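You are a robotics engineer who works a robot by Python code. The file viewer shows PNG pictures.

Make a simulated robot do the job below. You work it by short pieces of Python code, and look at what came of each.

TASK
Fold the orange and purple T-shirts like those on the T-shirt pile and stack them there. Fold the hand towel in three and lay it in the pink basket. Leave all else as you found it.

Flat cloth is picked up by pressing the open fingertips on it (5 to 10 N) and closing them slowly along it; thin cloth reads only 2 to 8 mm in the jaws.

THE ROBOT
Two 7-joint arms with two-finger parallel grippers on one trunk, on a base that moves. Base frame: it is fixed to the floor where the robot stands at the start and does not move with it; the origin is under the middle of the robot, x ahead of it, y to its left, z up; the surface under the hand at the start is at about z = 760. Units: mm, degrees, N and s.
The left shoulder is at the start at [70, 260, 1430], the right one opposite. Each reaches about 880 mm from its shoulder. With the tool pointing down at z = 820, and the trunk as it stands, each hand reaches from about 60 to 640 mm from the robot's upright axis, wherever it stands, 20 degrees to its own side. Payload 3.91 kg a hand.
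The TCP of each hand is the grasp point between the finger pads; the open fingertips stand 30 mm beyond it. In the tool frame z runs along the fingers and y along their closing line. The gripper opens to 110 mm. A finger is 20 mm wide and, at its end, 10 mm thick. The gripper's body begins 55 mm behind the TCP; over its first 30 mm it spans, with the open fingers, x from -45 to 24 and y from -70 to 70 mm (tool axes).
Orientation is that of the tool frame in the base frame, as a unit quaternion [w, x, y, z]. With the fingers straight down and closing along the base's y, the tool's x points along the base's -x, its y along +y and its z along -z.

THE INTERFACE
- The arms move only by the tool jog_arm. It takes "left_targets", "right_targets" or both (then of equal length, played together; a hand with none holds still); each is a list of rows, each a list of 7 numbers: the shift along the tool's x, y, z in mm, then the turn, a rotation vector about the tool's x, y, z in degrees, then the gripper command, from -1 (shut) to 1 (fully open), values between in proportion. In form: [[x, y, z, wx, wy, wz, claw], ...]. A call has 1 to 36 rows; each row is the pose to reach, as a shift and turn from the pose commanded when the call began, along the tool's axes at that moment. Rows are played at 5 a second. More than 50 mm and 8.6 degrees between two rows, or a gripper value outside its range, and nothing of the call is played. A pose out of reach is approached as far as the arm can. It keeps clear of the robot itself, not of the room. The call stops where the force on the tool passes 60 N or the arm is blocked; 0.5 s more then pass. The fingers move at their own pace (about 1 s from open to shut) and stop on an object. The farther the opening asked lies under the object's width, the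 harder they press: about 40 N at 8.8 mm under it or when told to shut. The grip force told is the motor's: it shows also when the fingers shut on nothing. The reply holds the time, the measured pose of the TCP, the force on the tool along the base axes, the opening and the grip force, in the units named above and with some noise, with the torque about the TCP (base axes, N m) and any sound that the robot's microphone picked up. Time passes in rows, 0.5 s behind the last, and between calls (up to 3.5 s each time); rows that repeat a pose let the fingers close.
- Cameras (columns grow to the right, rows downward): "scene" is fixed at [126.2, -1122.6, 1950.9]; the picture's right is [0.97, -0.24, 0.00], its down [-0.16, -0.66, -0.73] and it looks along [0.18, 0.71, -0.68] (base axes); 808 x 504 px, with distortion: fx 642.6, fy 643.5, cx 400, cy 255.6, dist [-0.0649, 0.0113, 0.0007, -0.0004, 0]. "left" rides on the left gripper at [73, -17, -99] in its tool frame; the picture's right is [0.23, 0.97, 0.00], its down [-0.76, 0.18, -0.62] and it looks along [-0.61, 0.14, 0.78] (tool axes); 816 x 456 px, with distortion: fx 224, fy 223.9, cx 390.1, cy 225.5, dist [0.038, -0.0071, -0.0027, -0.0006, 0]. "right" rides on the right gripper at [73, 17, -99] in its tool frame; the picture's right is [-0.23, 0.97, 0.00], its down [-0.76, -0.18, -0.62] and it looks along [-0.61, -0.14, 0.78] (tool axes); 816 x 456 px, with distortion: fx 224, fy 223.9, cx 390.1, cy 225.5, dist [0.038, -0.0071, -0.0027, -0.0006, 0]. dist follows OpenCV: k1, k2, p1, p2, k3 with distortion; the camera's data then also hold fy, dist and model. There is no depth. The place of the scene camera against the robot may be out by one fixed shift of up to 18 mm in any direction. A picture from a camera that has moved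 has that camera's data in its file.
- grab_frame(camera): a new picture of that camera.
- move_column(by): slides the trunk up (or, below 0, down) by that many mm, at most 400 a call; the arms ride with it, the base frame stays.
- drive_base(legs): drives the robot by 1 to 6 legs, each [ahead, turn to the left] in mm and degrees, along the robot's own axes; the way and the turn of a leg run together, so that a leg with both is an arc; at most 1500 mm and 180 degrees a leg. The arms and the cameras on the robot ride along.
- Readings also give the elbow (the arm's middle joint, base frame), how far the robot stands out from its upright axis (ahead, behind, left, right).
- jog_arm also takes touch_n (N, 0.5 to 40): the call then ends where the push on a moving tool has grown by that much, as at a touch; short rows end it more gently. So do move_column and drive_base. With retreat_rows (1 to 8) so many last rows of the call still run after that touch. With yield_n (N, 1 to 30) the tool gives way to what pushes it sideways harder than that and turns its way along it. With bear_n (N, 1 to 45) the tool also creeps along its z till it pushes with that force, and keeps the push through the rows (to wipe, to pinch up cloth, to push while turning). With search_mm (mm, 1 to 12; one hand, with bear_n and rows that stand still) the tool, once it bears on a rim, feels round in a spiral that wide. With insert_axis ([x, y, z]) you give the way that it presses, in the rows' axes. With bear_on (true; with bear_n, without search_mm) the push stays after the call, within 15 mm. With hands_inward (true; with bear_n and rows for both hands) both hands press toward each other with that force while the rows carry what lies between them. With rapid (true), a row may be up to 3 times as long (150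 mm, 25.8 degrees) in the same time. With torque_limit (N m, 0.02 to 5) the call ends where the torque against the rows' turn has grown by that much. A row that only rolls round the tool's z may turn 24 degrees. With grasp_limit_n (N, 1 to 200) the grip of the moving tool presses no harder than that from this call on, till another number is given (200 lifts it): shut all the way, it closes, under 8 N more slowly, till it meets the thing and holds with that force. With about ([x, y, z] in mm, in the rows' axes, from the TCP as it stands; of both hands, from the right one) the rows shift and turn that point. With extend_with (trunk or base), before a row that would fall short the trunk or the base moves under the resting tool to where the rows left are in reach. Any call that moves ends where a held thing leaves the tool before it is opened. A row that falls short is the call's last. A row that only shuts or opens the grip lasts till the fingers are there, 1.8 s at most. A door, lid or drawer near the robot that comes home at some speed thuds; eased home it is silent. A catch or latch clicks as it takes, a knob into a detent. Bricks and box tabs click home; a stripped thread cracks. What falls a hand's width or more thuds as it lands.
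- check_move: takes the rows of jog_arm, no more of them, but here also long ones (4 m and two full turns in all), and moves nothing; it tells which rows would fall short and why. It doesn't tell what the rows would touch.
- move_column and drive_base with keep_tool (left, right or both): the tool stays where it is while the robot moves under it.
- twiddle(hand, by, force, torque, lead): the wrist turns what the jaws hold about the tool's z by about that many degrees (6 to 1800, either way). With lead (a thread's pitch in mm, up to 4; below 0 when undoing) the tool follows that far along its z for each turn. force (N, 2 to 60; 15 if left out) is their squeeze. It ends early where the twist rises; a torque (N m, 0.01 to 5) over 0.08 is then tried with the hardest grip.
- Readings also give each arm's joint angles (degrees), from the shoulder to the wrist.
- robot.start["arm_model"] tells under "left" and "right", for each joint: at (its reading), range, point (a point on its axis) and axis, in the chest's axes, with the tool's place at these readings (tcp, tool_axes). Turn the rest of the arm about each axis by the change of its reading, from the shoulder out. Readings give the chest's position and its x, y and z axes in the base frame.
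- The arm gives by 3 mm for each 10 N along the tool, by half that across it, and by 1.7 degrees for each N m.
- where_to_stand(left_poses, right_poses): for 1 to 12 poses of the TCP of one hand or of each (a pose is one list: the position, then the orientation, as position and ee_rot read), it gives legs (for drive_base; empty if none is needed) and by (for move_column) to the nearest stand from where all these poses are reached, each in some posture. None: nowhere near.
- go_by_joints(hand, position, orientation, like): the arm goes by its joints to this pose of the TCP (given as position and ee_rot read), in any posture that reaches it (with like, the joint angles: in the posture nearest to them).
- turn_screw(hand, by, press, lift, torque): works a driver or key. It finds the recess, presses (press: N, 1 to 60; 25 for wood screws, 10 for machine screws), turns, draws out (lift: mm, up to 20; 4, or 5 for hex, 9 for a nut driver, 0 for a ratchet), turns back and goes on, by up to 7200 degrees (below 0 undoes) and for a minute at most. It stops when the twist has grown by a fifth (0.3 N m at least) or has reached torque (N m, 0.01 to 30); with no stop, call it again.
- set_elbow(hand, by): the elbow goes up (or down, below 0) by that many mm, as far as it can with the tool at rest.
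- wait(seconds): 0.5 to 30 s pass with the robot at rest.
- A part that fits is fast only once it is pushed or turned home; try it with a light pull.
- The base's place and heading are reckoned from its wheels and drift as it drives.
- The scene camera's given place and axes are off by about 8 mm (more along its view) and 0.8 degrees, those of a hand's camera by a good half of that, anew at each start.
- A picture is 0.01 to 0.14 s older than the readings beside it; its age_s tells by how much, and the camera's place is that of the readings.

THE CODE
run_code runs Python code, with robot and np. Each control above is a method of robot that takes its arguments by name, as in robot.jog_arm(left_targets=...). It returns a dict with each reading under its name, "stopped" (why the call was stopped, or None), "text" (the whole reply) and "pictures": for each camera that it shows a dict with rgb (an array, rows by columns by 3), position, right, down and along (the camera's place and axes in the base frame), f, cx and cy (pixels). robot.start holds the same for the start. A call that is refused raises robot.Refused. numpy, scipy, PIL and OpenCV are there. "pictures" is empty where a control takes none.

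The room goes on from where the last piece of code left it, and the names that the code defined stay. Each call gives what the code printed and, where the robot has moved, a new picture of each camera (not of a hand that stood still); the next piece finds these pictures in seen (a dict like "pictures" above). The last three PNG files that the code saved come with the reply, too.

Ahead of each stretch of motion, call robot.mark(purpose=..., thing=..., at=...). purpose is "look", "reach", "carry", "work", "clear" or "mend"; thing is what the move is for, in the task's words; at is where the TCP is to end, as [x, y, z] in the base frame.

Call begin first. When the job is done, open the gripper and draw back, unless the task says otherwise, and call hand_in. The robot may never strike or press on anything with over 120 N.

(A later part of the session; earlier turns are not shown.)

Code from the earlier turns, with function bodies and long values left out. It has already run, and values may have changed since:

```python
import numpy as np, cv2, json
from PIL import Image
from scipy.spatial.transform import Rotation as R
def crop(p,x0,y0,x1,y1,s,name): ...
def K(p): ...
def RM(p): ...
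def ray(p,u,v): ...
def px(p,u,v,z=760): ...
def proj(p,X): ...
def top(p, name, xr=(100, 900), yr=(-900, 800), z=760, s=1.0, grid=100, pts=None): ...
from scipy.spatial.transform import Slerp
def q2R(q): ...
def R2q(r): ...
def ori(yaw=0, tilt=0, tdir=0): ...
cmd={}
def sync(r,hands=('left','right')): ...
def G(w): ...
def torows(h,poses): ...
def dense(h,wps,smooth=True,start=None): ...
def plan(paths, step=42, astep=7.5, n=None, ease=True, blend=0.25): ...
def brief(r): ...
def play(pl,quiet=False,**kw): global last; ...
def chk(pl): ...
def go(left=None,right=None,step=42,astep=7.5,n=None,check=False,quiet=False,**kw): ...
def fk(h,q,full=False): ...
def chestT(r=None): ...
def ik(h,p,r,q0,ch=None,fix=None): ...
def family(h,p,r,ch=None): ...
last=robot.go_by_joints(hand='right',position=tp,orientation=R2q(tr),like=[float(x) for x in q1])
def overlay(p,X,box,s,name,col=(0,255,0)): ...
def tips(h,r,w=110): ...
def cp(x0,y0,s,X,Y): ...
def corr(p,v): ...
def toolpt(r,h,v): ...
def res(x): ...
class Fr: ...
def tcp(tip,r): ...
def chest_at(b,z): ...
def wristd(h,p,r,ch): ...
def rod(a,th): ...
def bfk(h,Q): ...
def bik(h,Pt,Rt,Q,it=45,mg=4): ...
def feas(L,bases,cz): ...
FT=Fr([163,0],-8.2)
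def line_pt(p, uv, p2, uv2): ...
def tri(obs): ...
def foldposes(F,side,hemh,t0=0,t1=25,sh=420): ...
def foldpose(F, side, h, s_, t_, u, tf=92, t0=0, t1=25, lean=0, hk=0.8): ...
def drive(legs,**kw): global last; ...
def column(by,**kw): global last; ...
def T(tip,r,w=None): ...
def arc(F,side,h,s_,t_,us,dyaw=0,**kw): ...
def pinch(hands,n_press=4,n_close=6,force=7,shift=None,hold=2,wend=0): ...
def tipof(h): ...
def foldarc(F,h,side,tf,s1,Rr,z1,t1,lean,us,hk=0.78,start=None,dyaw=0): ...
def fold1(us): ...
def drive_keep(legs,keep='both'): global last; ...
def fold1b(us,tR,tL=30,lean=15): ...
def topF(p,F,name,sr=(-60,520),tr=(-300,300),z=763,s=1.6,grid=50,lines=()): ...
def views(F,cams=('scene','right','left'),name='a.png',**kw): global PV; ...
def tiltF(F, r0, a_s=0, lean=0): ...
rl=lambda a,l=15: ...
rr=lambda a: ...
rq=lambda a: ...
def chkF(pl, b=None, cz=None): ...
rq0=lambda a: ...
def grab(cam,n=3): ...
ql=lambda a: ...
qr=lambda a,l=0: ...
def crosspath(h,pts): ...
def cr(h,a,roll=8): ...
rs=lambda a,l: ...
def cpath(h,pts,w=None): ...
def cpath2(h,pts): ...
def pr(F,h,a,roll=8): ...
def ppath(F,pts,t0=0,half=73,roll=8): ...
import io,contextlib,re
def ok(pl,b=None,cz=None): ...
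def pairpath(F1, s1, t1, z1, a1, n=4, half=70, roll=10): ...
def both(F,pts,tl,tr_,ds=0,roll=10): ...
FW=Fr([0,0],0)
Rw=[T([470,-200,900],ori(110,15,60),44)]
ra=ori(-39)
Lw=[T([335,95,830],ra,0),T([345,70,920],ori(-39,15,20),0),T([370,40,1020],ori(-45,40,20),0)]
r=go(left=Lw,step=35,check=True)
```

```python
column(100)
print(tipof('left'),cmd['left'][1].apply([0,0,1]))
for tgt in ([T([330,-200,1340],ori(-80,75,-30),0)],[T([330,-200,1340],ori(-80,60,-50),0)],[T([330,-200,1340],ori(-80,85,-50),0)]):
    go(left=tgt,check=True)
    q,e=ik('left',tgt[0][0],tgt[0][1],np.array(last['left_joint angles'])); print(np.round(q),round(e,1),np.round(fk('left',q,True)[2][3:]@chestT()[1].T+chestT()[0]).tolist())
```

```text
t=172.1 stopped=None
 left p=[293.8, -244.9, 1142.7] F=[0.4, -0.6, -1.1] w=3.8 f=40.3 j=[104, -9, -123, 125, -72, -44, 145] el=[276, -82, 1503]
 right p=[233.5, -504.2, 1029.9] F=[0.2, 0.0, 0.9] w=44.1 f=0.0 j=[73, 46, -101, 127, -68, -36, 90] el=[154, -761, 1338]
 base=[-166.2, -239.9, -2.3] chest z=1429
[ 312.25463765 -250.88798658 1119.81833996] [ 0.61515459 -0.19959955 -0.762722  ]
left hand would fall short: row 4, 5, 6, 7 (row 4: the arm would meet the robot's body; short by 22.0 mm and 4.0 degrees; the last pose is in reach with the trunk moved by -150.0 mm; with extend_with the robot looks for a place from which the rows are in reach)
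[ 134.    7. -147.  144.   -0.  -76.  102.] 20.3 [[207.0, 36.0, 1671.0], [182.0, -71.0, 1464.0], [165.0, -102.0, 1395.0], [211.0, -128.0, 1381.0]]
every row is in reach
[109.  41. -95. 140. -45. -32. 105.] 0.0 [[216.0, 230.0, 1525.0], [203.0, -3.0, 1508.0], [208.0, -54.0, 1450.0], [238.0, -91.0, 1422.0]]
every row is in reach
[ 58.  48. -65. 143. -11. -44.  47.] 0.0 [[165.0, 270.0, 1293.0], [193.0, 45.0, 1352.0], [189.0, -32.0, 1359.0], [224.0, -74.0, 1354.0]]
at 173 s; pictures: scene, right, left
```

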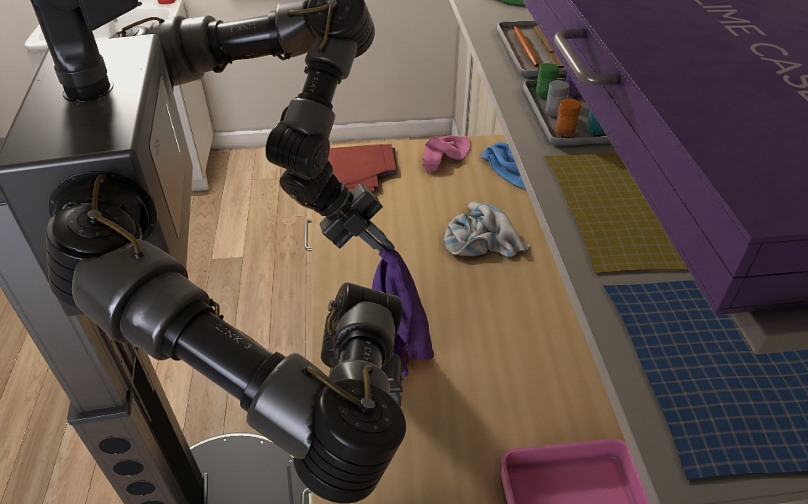

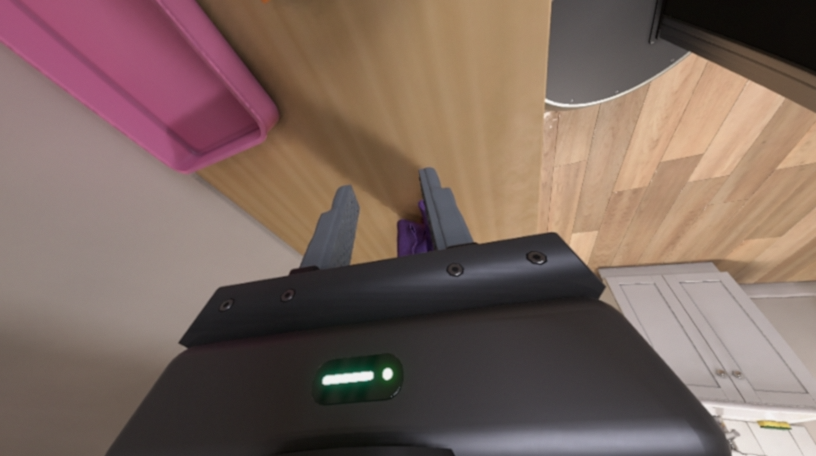

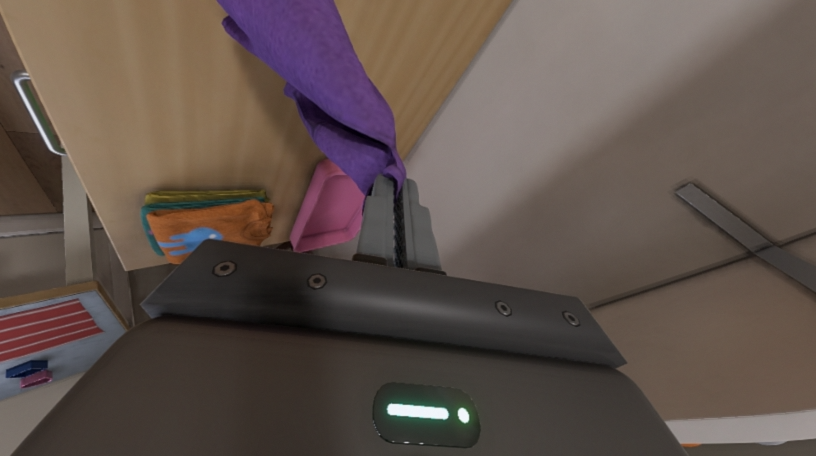

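```python
Lw=[T([345,-170,1335],ori(-80,85,-50),0)]; Rw=[T([270,-450,915],ori(75,60,75),70)]
r=go(left=Lw,right=Rw,check=True)
if 'short' not in r['text']:
    go(left=Lw,right=Rw,step=35)
    pSn=grab('scene'); pR=grab('right'); crop(pSn,320,130,480,400,4,'a.png')
    Image.fromarray(np.ascontiguousarray(pR['rgb'][::-1,::-1])).resize((1632,912),Image.LANCZOS).save('b.png')
```

```text
every row is in reach
t=176.4 stopped=None
 left p=[324.7, -144.9, 1338.0] F=[-0.3, 0.1, -0.2] w=3.6 f=40.1 j=[56, 54, -64, 141, -10, -36, 46] el=[136, 298, 1305]
 right p=[264.8, -475.5, 929.7] F=[0.2, 0.6, 0.4] w=70.1 f=0.0 j=[41, 52, -90, 89, -11, 22, 37] el=[54, -787, 1235]
 base=[-166.2, -239.9, -2.3] chest z=1429
 left joints allow a turn about the tool's z of: [220.0, -120.0] | right joints allow a turn about the tool's z of: [150.0, -230.0]
at 177 s; pictures: scene, right, left, a.png, b.png
```

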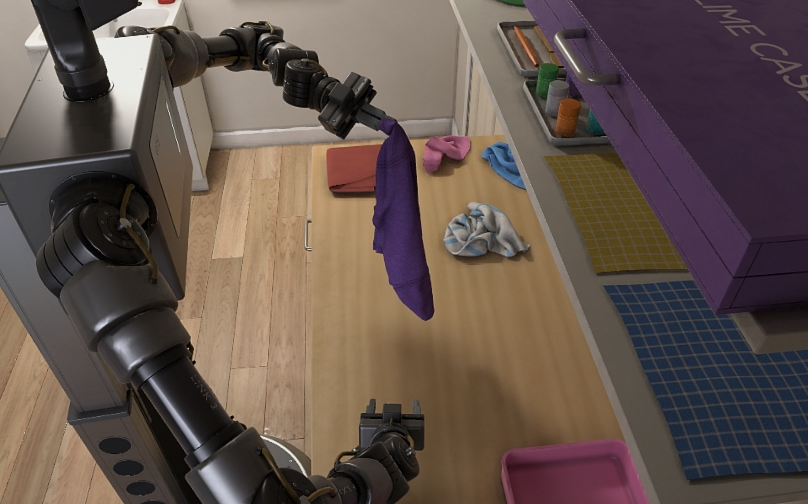

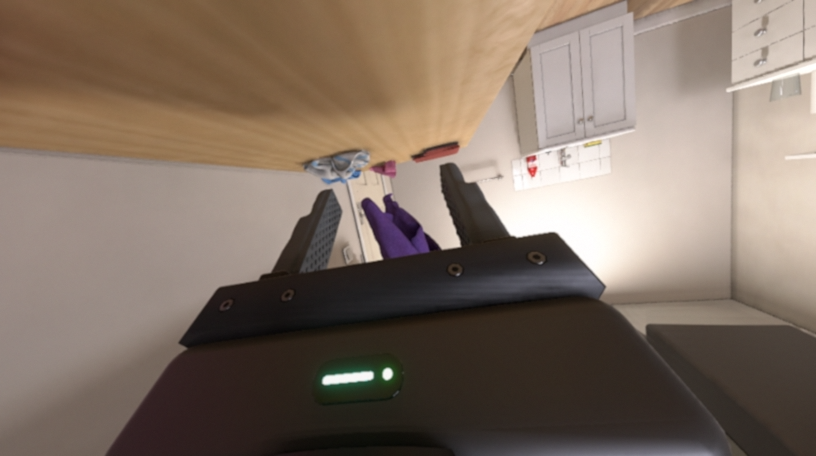

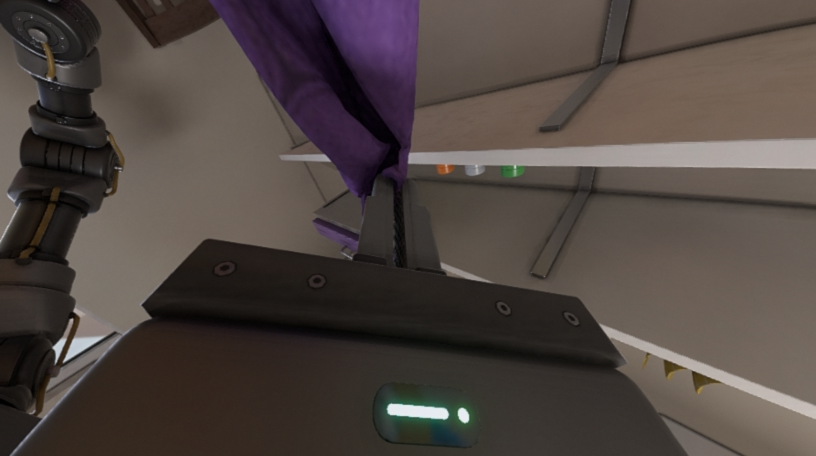

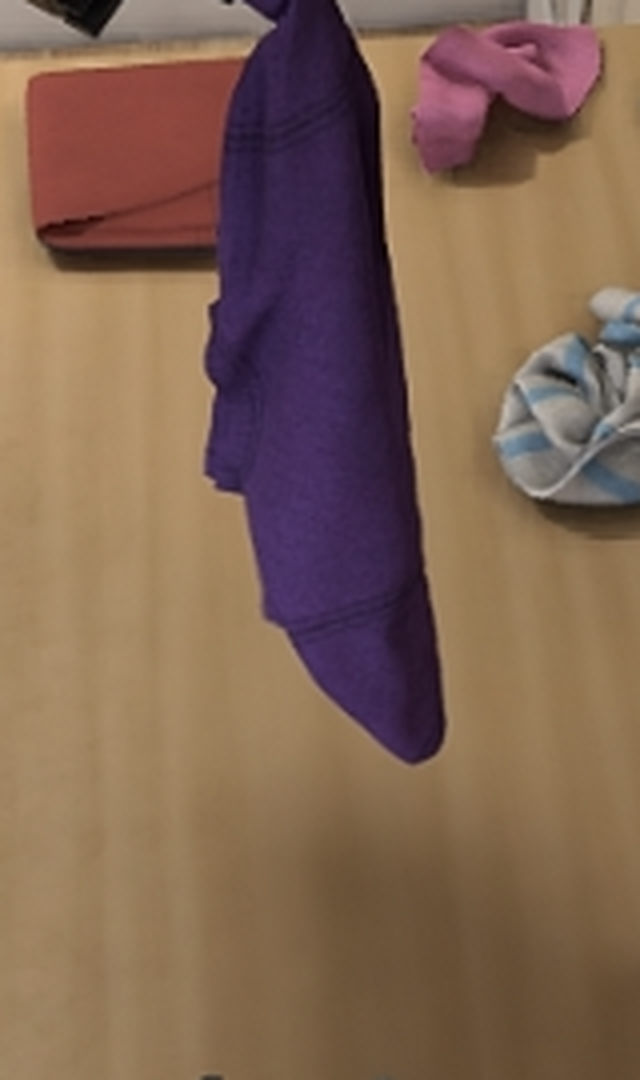

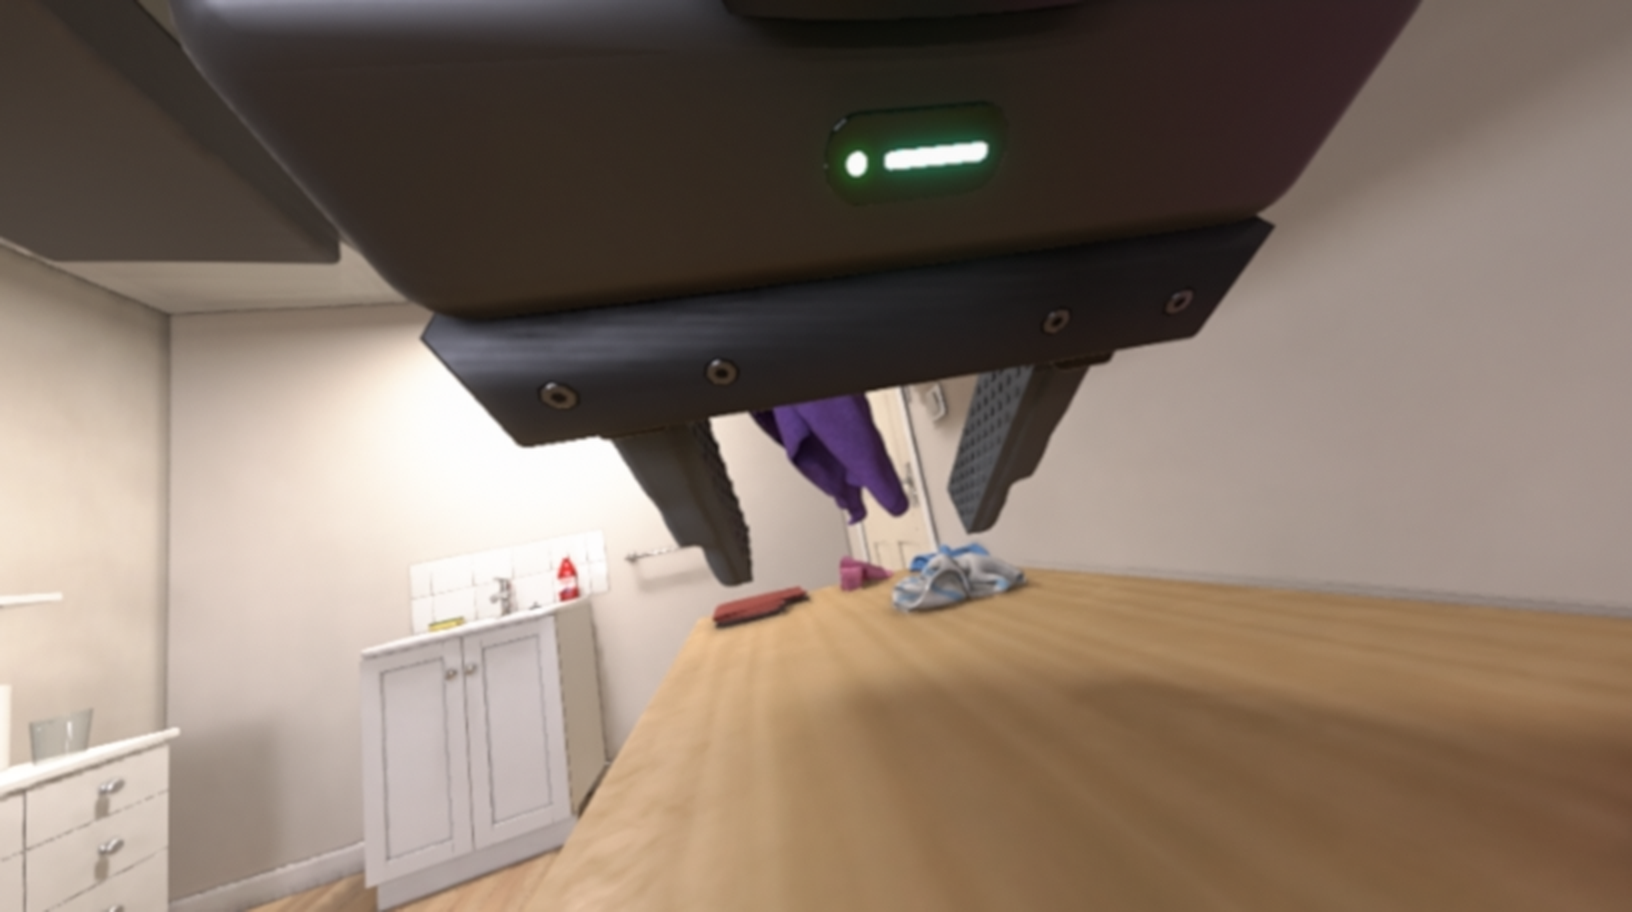

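```python
pSn=grab('scene',5); pR=grab('right',5)
def cropg(p,x0,y0,x1,y1,s,name,rot=False,g=0.65):
    a=p['rgb'][y0:y1,x0:x1]; a=(255*(a/255.)**g).astype(np.uint8)
    im=Image.fromarray(a).resize(((x1-x0)*s,(y1-y0)*s),Image.LANCZOS)
    (im.rotate(180) if rot else im).save(name)
cropg(pSn,365,190,455,330,7,'a.png'); cropg(pR,345,180,455,270,9,'b.png')
print(tri([(pSn,(425,320)),(pR,(365,199))]))
print(tri([(pSn,(386,285)),(pR,(415,237))]))
```

```text
(array([ 387.08356195, -261.20028649,  918.88903823]), [0.7440439694561217, 0.9782089085051969])
(array([ 320.56985615, -220.47091618, 1001.34707782]), [4.26258570437665, 5.073635560305695])
at 178 s; pictures: a.png, b.png
```

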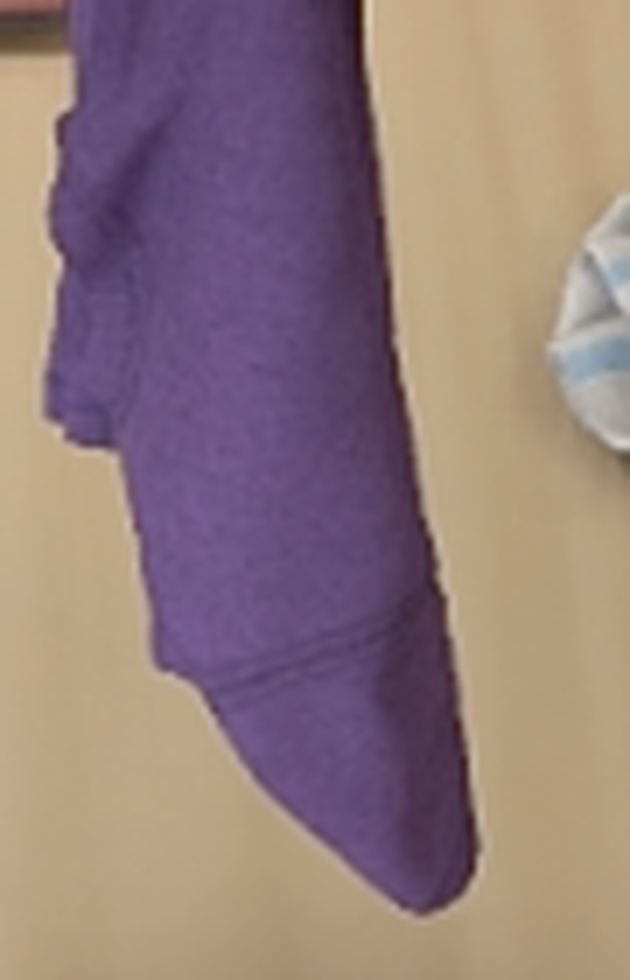

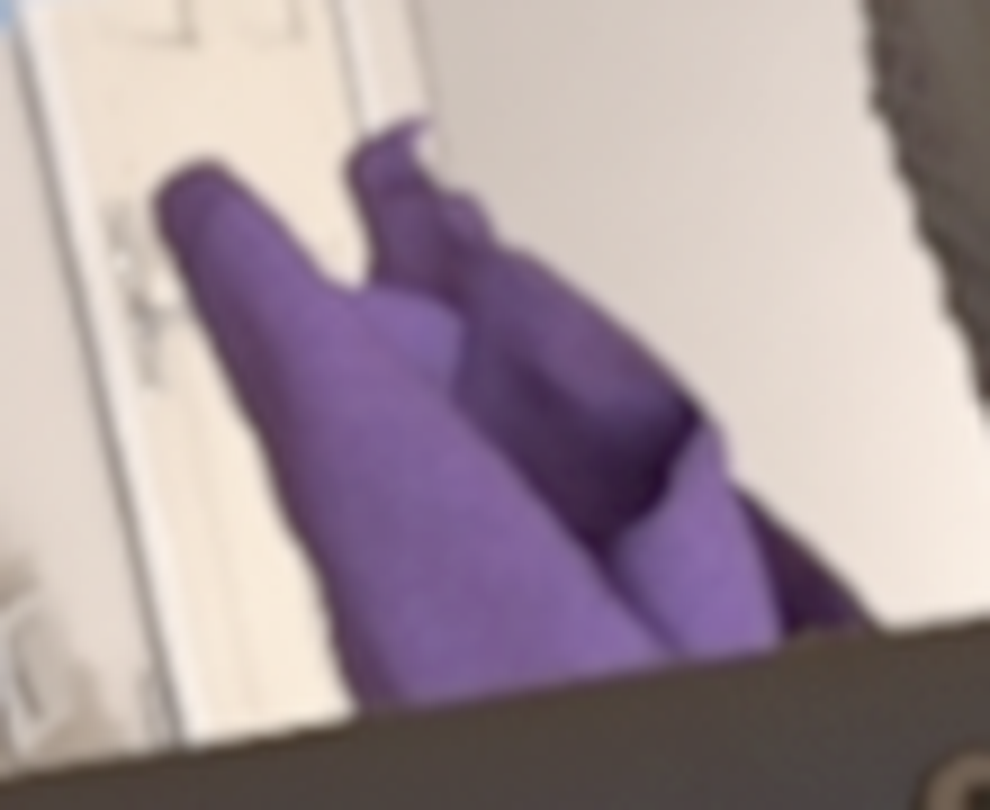

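```python
for a in ((387,285),(393.5,290),(372,250),(380,254)):
    for b in ((396,216.5),(423,226.6),(385,212),(412,241)):
        X,e=tri([(pSn,a),(pR,b)]); print(a,b,np.round(X),np.round(e,1))
print(tipof('left'))
ims=[overlay(pSn,[tipof('left')],(350,95,420,150),8,None)]
Image.fromarray(ims[0]).save('a.png')
```

```text
(387, 285) (396, 216.5) [ 343. -195.  965.] [10.9 12.5]
(387, 285) (423, 226.6) [ 317. -205.  988.] [0.2 0.2]
(387, 285) (385, 212) [ 352. -193.  956.] [15.5 17.7]
(387, 285) (412, 241) [ 323. -227. 1006.] [5.2 6.2]
(393.5, 290) (396, 216.5) [ 346. -206.  963.] [7.3 8.5]
(393.5, 290) (423, 226.6) [ 320. -218.  985.] [3.5 4.2]
(393.5, 290) (385, 212) [ 356. -204.  953.] [11.8 13.8]
(393.5, 290) (412, 241) [ 327. -238. 1003.] [1.8 2.2]
(372, 250) (396, 216.5) [ 352. -108.  979.] [20.9 20.7]
(372, 250) (423, 226.6) [ 322. -115. 1004.] [7.9 8. ]
(372, 250) (385, 212) [ 363. -109.  970.] [26.4 26.1]
(372, 250) (412, 241) [ 330. -147. 1027.] [14.3 14.6]
(380, 254) (396, 216.5) [ 359. -116.  977.] [16.6 16.6]
(380, 254) (423, 226.6) [ 329. -126. 1002.] [3.8 3.9]
(380, 254) (385, 212) [ 370. -116.  966.] [22.  21.9]
(380, 254) (412, 241) [ 336. -156. 1024.] [10.1 10.5]
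[ 345. -170. 1335.]
at 178 s; pictures: a.png
```

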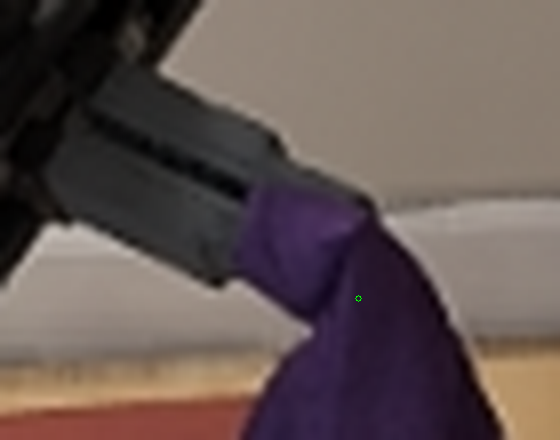

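```python
a=overlay(pSn,tips('right',last,70),(355,385,435,440),10,None)
b=overlay(pSn,tips('left',last,3.6),(350,95,420,150),10,None)
Image.fromarray(np.hstack([a,b])).save('a.png')
print(np.round(proj(pSn,tips('right',last,70)),1)); print(np.round(tips('right',last,70)))
print(np.round(proj(pSn,tips('left',last,3.6)),1))
pL=grab('left')
# table edge seen by the right camera
for uv in ((530,36),(500,90),(470,135)): print(FT.l(px(pR,*uv)))
```

```text
[[412.3 401.9]
 [417.6 402. ]
 [375.3 401.4]
 [370.1 401.4]
 [412.2 411.5]
 [417.5 411.6]
 [375.4 411.1]
 [370.1 411. ]]
[[ 307. -455.  923.]
 [ 316. -457.  924.]
 [ 239. -436.  923.]
 [ 229. -434.  923.]
 [ 304. -464.  906.]
 [ 314. -467.  906.]
 [ 237. -446.  906.]
 [ 227. -444.  906.]]
[[391.4 129.1]
 [388.3 133.6]
 [392.5 127.5]
 [395.6 122.9]
 [394.2 134.6]
 [391.2 139.1]
 [395.3 133. ]
 [398.3 128.6]]
[  -0.28021885 -207.28003439]
[ -5.24762941 -27.0465239 ]
[  4.28951127 418.82529777]
at 178 s; pictures: a.png
```

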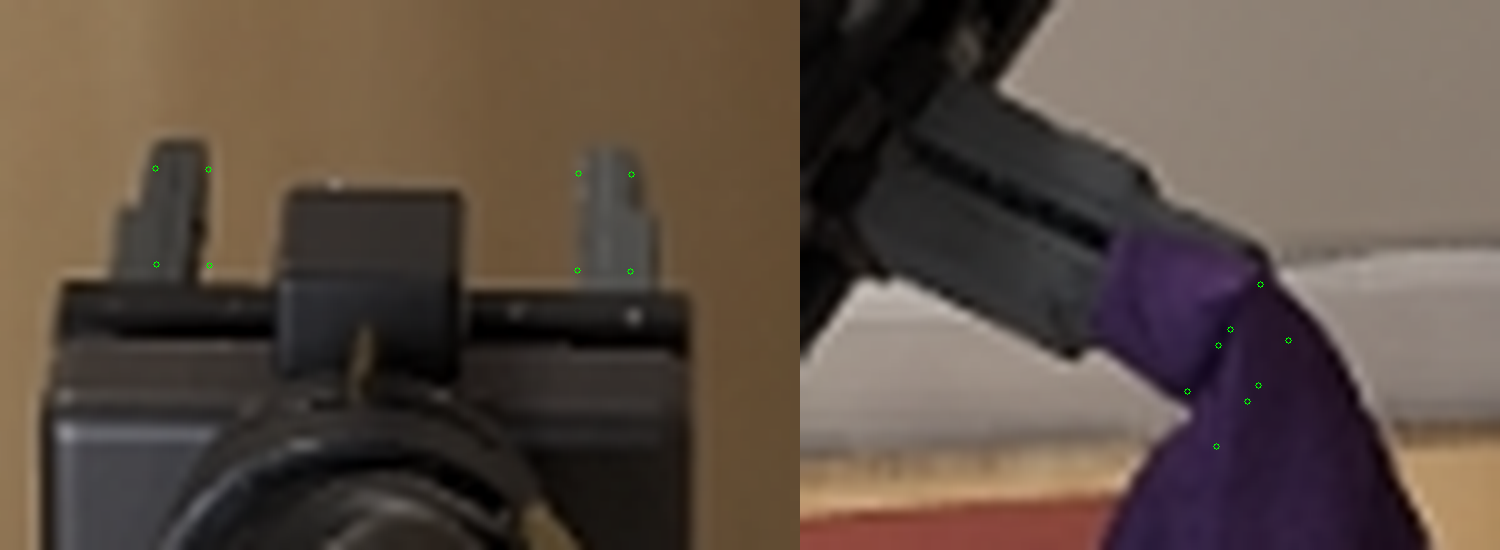

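```python
ODO=np.array([0.,-1,0])
rb=ori(0,80,0)
Rw=[T([262,-330,965],ori(35,70,35),60),T([268,-218,995],rb,60)]
r=go(right=Rw,check=True)
if 'short' not in r['text']:
    robot.mark(purpose='reach',thing='purple T-shirt',at=[312,-218,1000])
    go(right=Rw,step=35)
    pSn=grab('scene',4); pR2_=grab('right',4); cropg(pSn,320,190,455,340,6,'a.png'); cropg(pR2_,230,40,560,300,4,'b.png',True)
```

```text
every row is in reach
t=181.4 stopped=None
 left p=[324.8, -144.6, 1337.9] F=[-0.1, -0.6, -0.6] w=3.6 f=39.9 j=[56, 54, -64, 141, -10, -36, 47] el=[138, 300, 1306]
 right p=[237.6, -216.8, 1001.4] F=[0.8, 0.0, -0.8] w=60.7 f=0.1 j=[-2, -5, -72, 89, 71, -8, -5] el=[-107, -437, 1056]
 base=[-166.2, -239.9, -2.3] chest z=1429
 right joints allow a turn about the tool's z of: [50.0, -170.0]
at 182 s; pictures: scene, right, a.png, b.png
```

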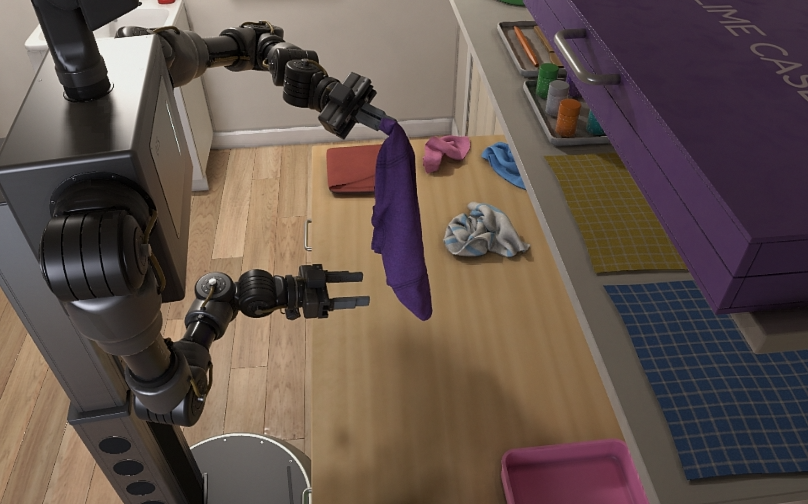

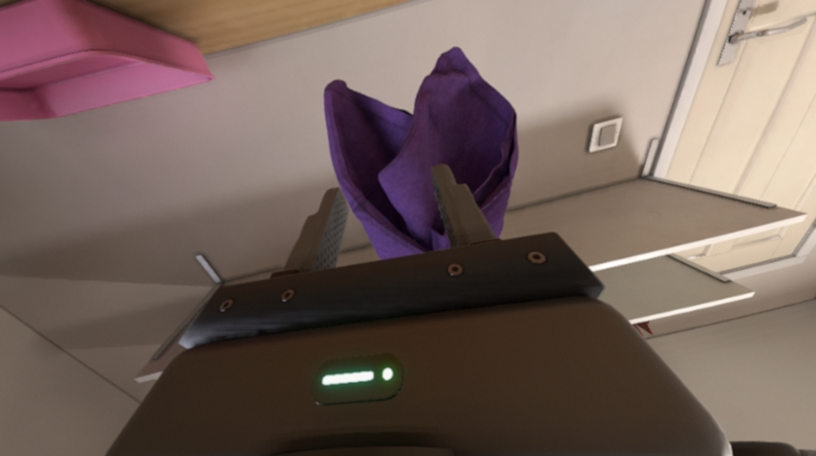

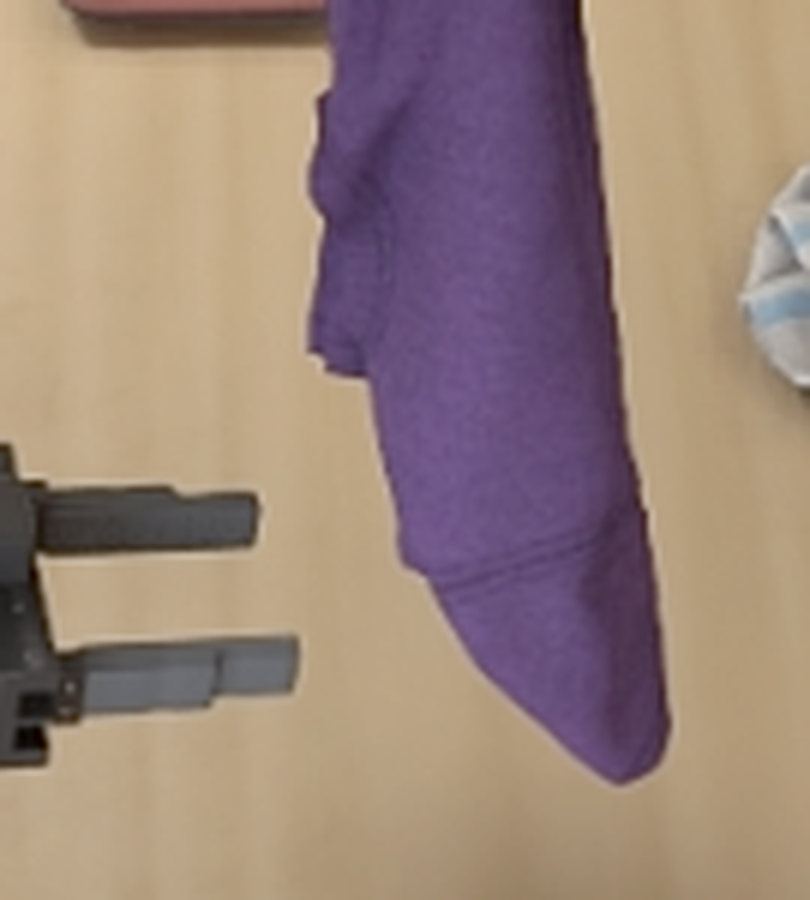

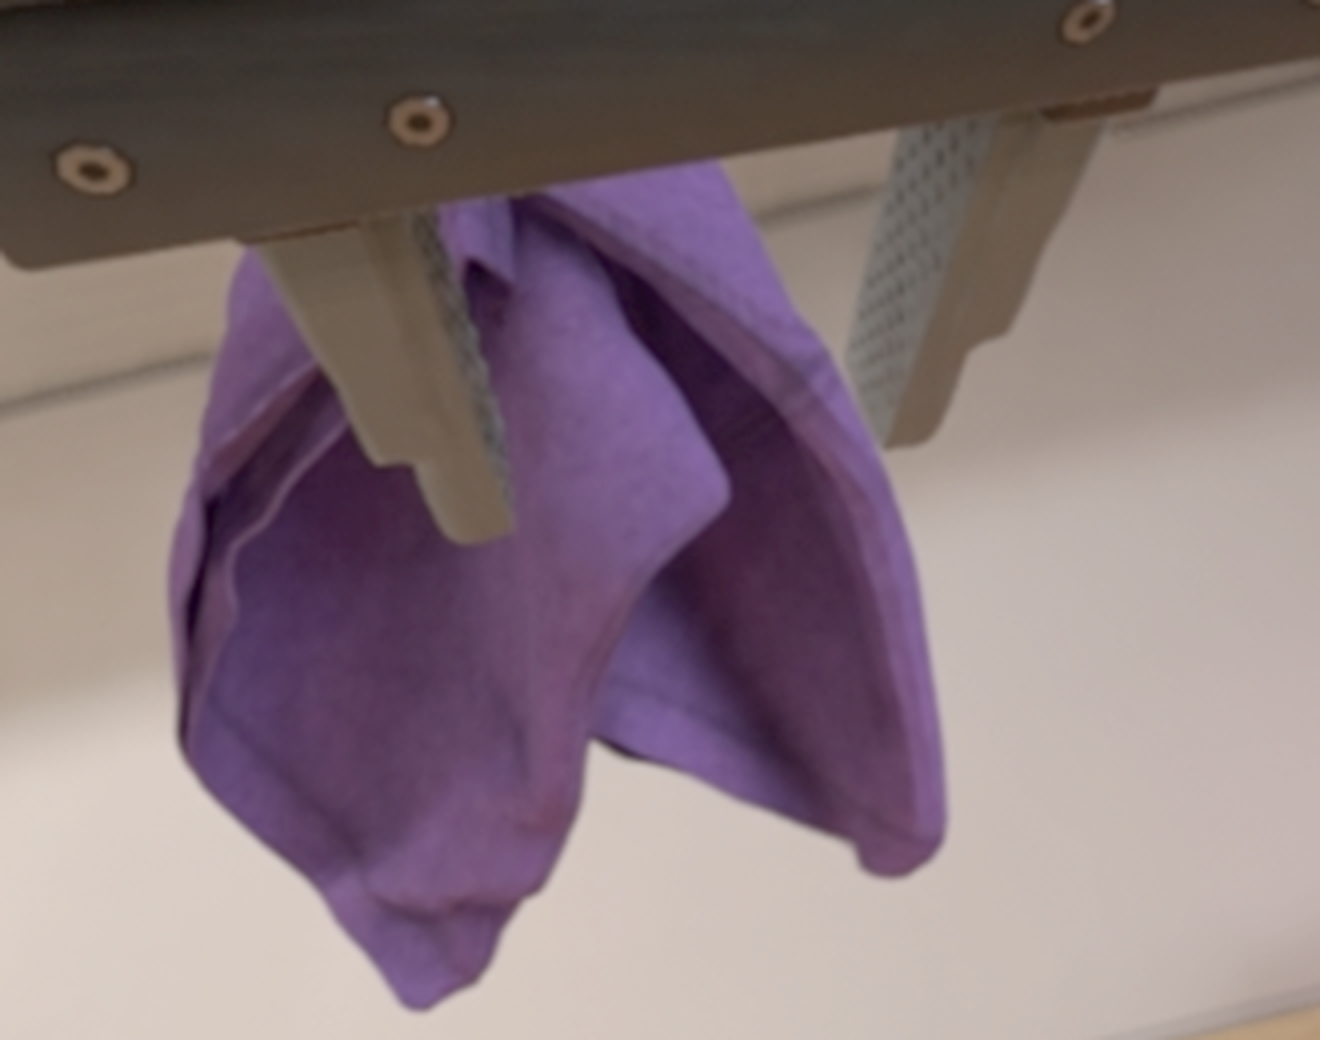

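```python
def rc(x1,y1,s,X,Y): return (x1-(X+.5)/s-.5,y1-(Y+.5)/s-.5)
for a in (cp(320,190,6,440,590),cp(320,190,6,405,565),cp(320,190,6,385,460),cp(320,190,6,370,385),cp(320,190,6,622,780)):
    best=[]
    E=np.array([(520,195),(640,250),(740,315),(805,375),(860,480),(905,640),(930,800),(900,870)],float)
    for i in range(len(E)-1):
        for u in np.linspace(0,1,10):
            b=E[i]+(E[i+1]-E[i])*u; X,e=tri([(pSn,a),(pR2_,rc(560,300,4,*b))]); best.append((e[1],np.round(X).tolist(),np.round(b).tolist()))
    print(np.round(a),min(best))
```

```text
[393. 288.] (0.6733029186502586, [320.0, -256.0, 1022.0], [811.0, 387.0])
[387. 284.] (0.42740695175393106, [310.0, -248.0, 1029.0], [776.0, 348.0])
[384. 266.] (0.45097449678029294, [308.0, -226.0, 1058.0], [651.0, 257.0])
[381. 254.] (0.5566992034469316, [308.0, -206.0, 1075.0], [560.0, 213.0])
[423. 320.] (2.4102972948271986, [381.0, -272.0, 930.0], [930.0, 800.0])
at 182 s; pictures: none, as the robot has not moved
```

```python
print(tri([(pR,(396,216.5)),(pR2_,rc(560,300,4,730,495))]))
print(tri([(pR,(423,226.6)),(pR2_,rc(560,300,4,730,495))]))
print(tri([(pR,(390,194)),(pR2_,rc(560,300,4,420,1005))]))
rb2=R.from_euler('x',-40,degrees=True)*ori(0,84,0)
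print(np.round(rb2.as_matrix(),2))
Rw=[T([288,-246,1037],rb2,46),T([338,-246,1032],rb2,46)]
go(right=Rw,check=True);
```

```text
(array([ 345.74299677, -233.94018248,  982.13345254]), [14.209978558357294, 26.35515463866947])
(array([ 308.3519069 , -228.18776479,  990.21768149]), [4.205529745570199, 8.814152782851796])
(array([ 391.3318597 , -140.99976505,  919.49646325]), [0.062490297711360214, 0.19520000462919793])
[[-0.1   0.    0.99]
 [-0.64  0.77 -0.07]
 [-0.76 -0.64 -0.08]]
every row is in reach
at 182 s; pictures: scene
```

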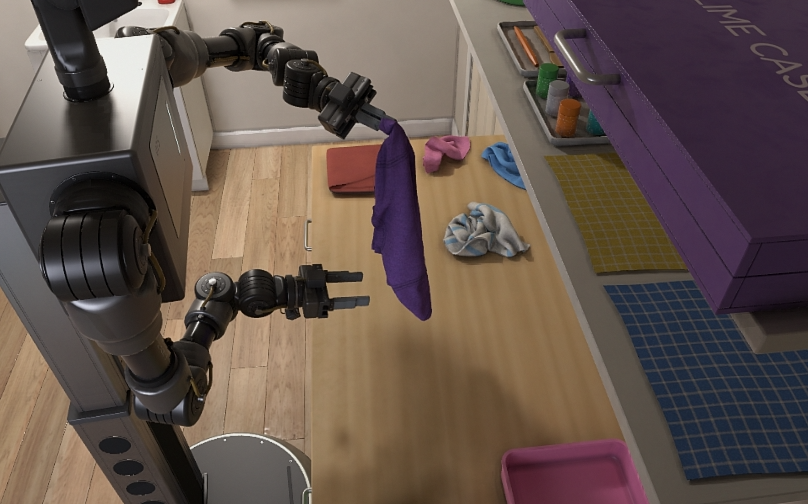

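```python
go(right=Rw,step=25,quiet=True)
pR3=grab('right',2); cropg(pR3,230,40,560,300,3,'b.png',True)
p,r_,g=cmd['right']
play({'right':[(p,r_,G(20)),(p,r_,-1),(p,r_,-1)]})
```

```text
t=191.5 stopped=None
 left p=[324.6, -144.6, 1338.0] F=[-0.9, -0.5, -1.0] w=3.6 f=40.1 j=[56, 54, -64, 141, -10, -36, 46] el=[136, 300, 1304]
 right p=[307.0, -242.7, 1035.9] F=[0.0, -0.1, 0.4] w=3.1 f=18.2 j=[3, -6, -64, 88, 66, -6, -45] el=[-68, -432, 1057]
 base=[-166.2, -239.9, -2.3] chest z=1430
 right joints allow a turn about the tool's z of: [10.0, -130.0]
at 192 s; pictures: scene, right, b.png
```

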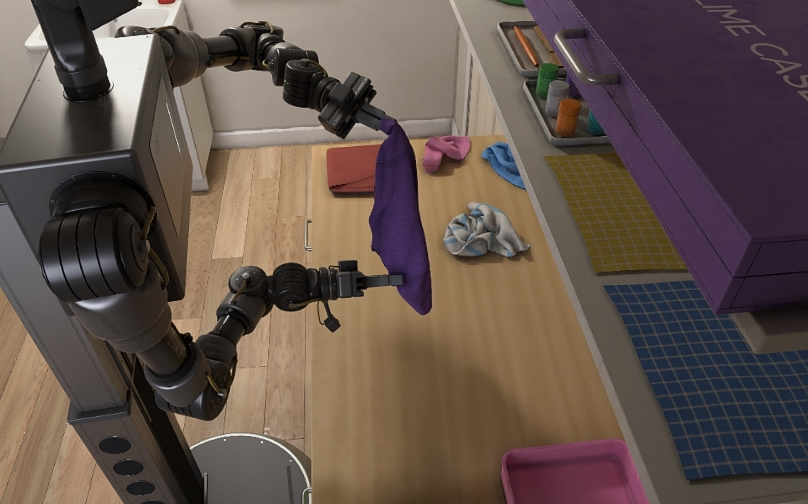

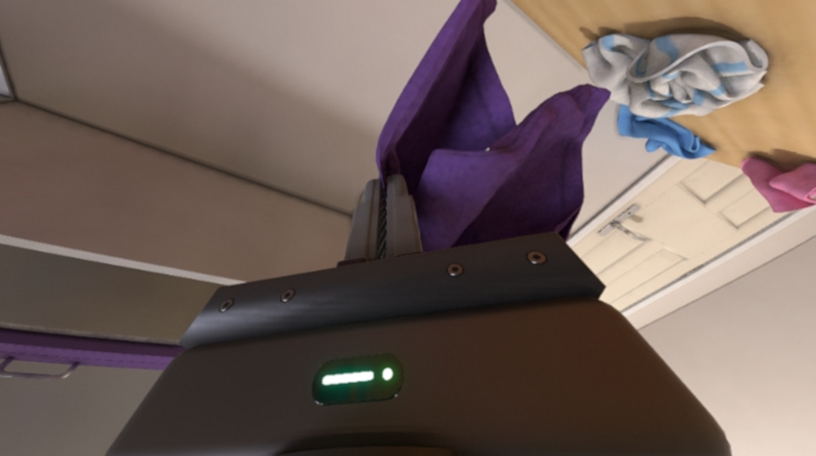

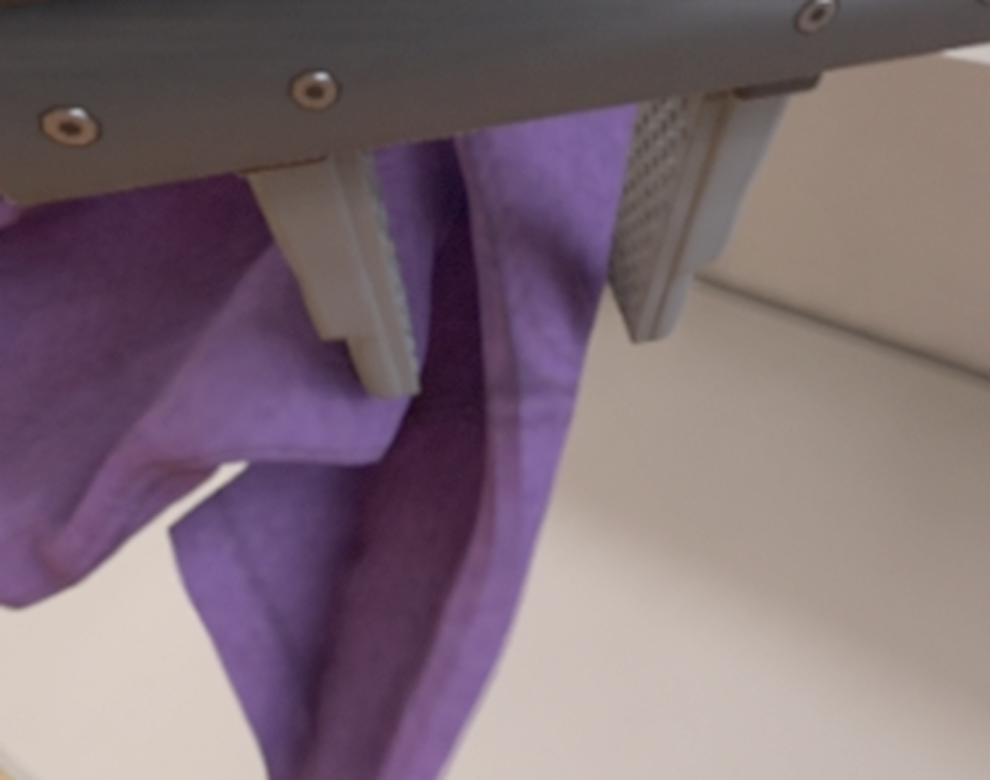

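```python
rRh=ori(85,65,-5); rLh=ori(-80,62,-45)
Lw=[T([360,-125,1310],ori(-80,75,-48),0),T([390,-85,1255],rLh,0)]
Rw=[T([350,-340,1120],R.from_euler('x',-68,degrees=True)*ori(0,75,0),0),T([365,-418,1240],rRh,0)]
r=go(left=Lw,right=Rw,step=35,check=True)
if 'short' not in r['text']:
    robot.mark(purpose='work',thing='purple T-shirt',at=[float(x) for x in Rw[-1][0]])
    go(left=Lw,right=Rw,step=35)
```

```text
right hand would fall short: row 8, 9, 10 (row 8: the arm would meet the robot's body; short by 31.0 mm and 6.0 degrees; another posture of the arm reaches the last pose; with extend_with the robot looks for a place from which the rows are in reach)
at 192 s; pictures: scene
```

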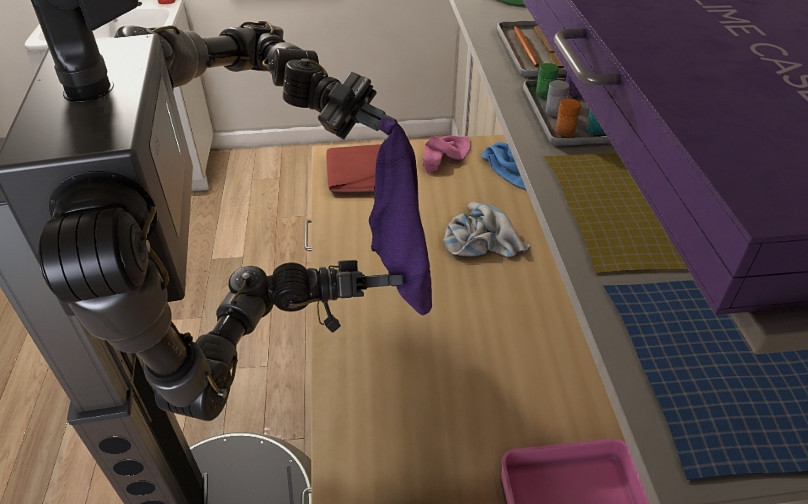

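```python
def okp(left=None,right=None,step=35):
    pl=plan({h:w for h,w in (('left',left),('right',right)) if w is not None},step)
    with contextlib.redirect_stdout(io.StringIO()): r=chk(pl)
    t=r['text']
    return 'ok' if 'short' not in t else ' | '.join(l[:125] for l in t.split('\n') if 'short' in l)
for az in (0,20,35):
  for lean in (55,70,85):
    for y in (-418,-370):
        rr_=ori(90+az,lean,az)
        mid=Slerp([0,1],R.concatenate([cmd['right'][1],rr_]))(.5)
        print(az,lean,y,okp(None,[T([370,y+80,1120],mid,0),T([400,y,1230],rr_,0)]))
```

```text
0 55 -418 right hand would fall short: row 7, 8, 9, 10 (row 7: the arm would meet the robot's body; short by 18.0 mm and 4.0 degrees; a
0 55 -370 right hand would fall short: row 6, 7, 8, 9, 10 (row 6: the arm would meet the robot's body; short by 10.0 mm and 2.0 degrees
0 70 -418 right hand would fall short: row 8, 9 (row 8: the arm would meet the robot's body; short by 10.0 mm and 2.0 degrees; another 
0 70 -370 right hand would fall short: row 8, 9 (row 8: the arm would meet the robot's body; short by 30.0 mm and 6.0 degrees; another 
0 85 -418 ok
0 85 -370 ok
20 55 -418 right hand would fall short: row 8, 9, 10, 11 (row 8: the arm can't take that pose from this posture; short by 5.0 mm and 1.0
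20 55 -370 ok
20 70 -418 ok
20 70 -370 ok
20 85 -418 ok
20 85 -370 ok
35 55 -418 ok
35 55 -370 ok
35 70 -418 ok
35 70 -370 ok
35 85 -418 ok
35 85 -370 ok
at 192 s; pictures: scene
```

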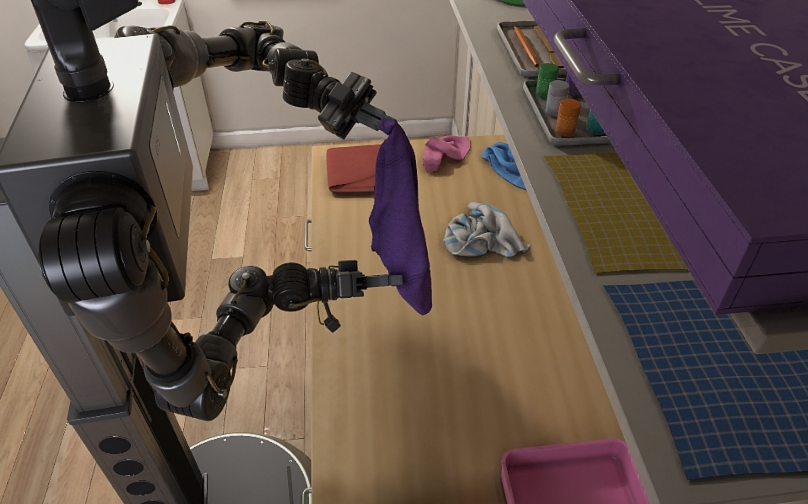

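```python
rRh=ori(112,62,22); mid=Slerp([0,1],R.concatenate([cmd['right'][1],rRh]))(.5)
Lw=[T([365,-120,1305],ori(-80,75,-48),0),T([405,-70,1255],rLh,0)]
Rw=[T([360,-325,1120],mid,0),T([385,-400,1240],rRh,0)]
o=okp(Lw,Rw); print(o)
if o=='ok':
    robot.mark(purpose='work',thing='purple T-shirt',at=[float(x) for x in Rw[-1][0]])
    go(left=Lw,right=Rw,step=35)
    pSn=grab('scene',3); cropg(pSn,340,130,520,430,4,'a.png')
```

```text
ok
t=194.7 stopped=None
 left p=[384.1, -49.8, 1270.7] F=[0.0, -0.2, -0.5] w=3.9 f=40.4 j=[70, 62, -70, 128, -35, -22, 60] el=[121, 334, 1370]
 right p=[360.3, -408.6, 1253.4] F=[-0.4, 0.3, -0.4] w=3.1 f=18.0 j=[92, 44, -101, 136, -41, -59, 42] el=[182, -753, 1433]
 base=[-166.2, -239.9, -2.3] chest z=1430
 left joints allow a turn about the tool's z of: [230.0, -110.0] | right joints allow a turn about the tool's z of: [130.0, -210.0]
at 195 s; pictures: scene, right, left, a.png
```

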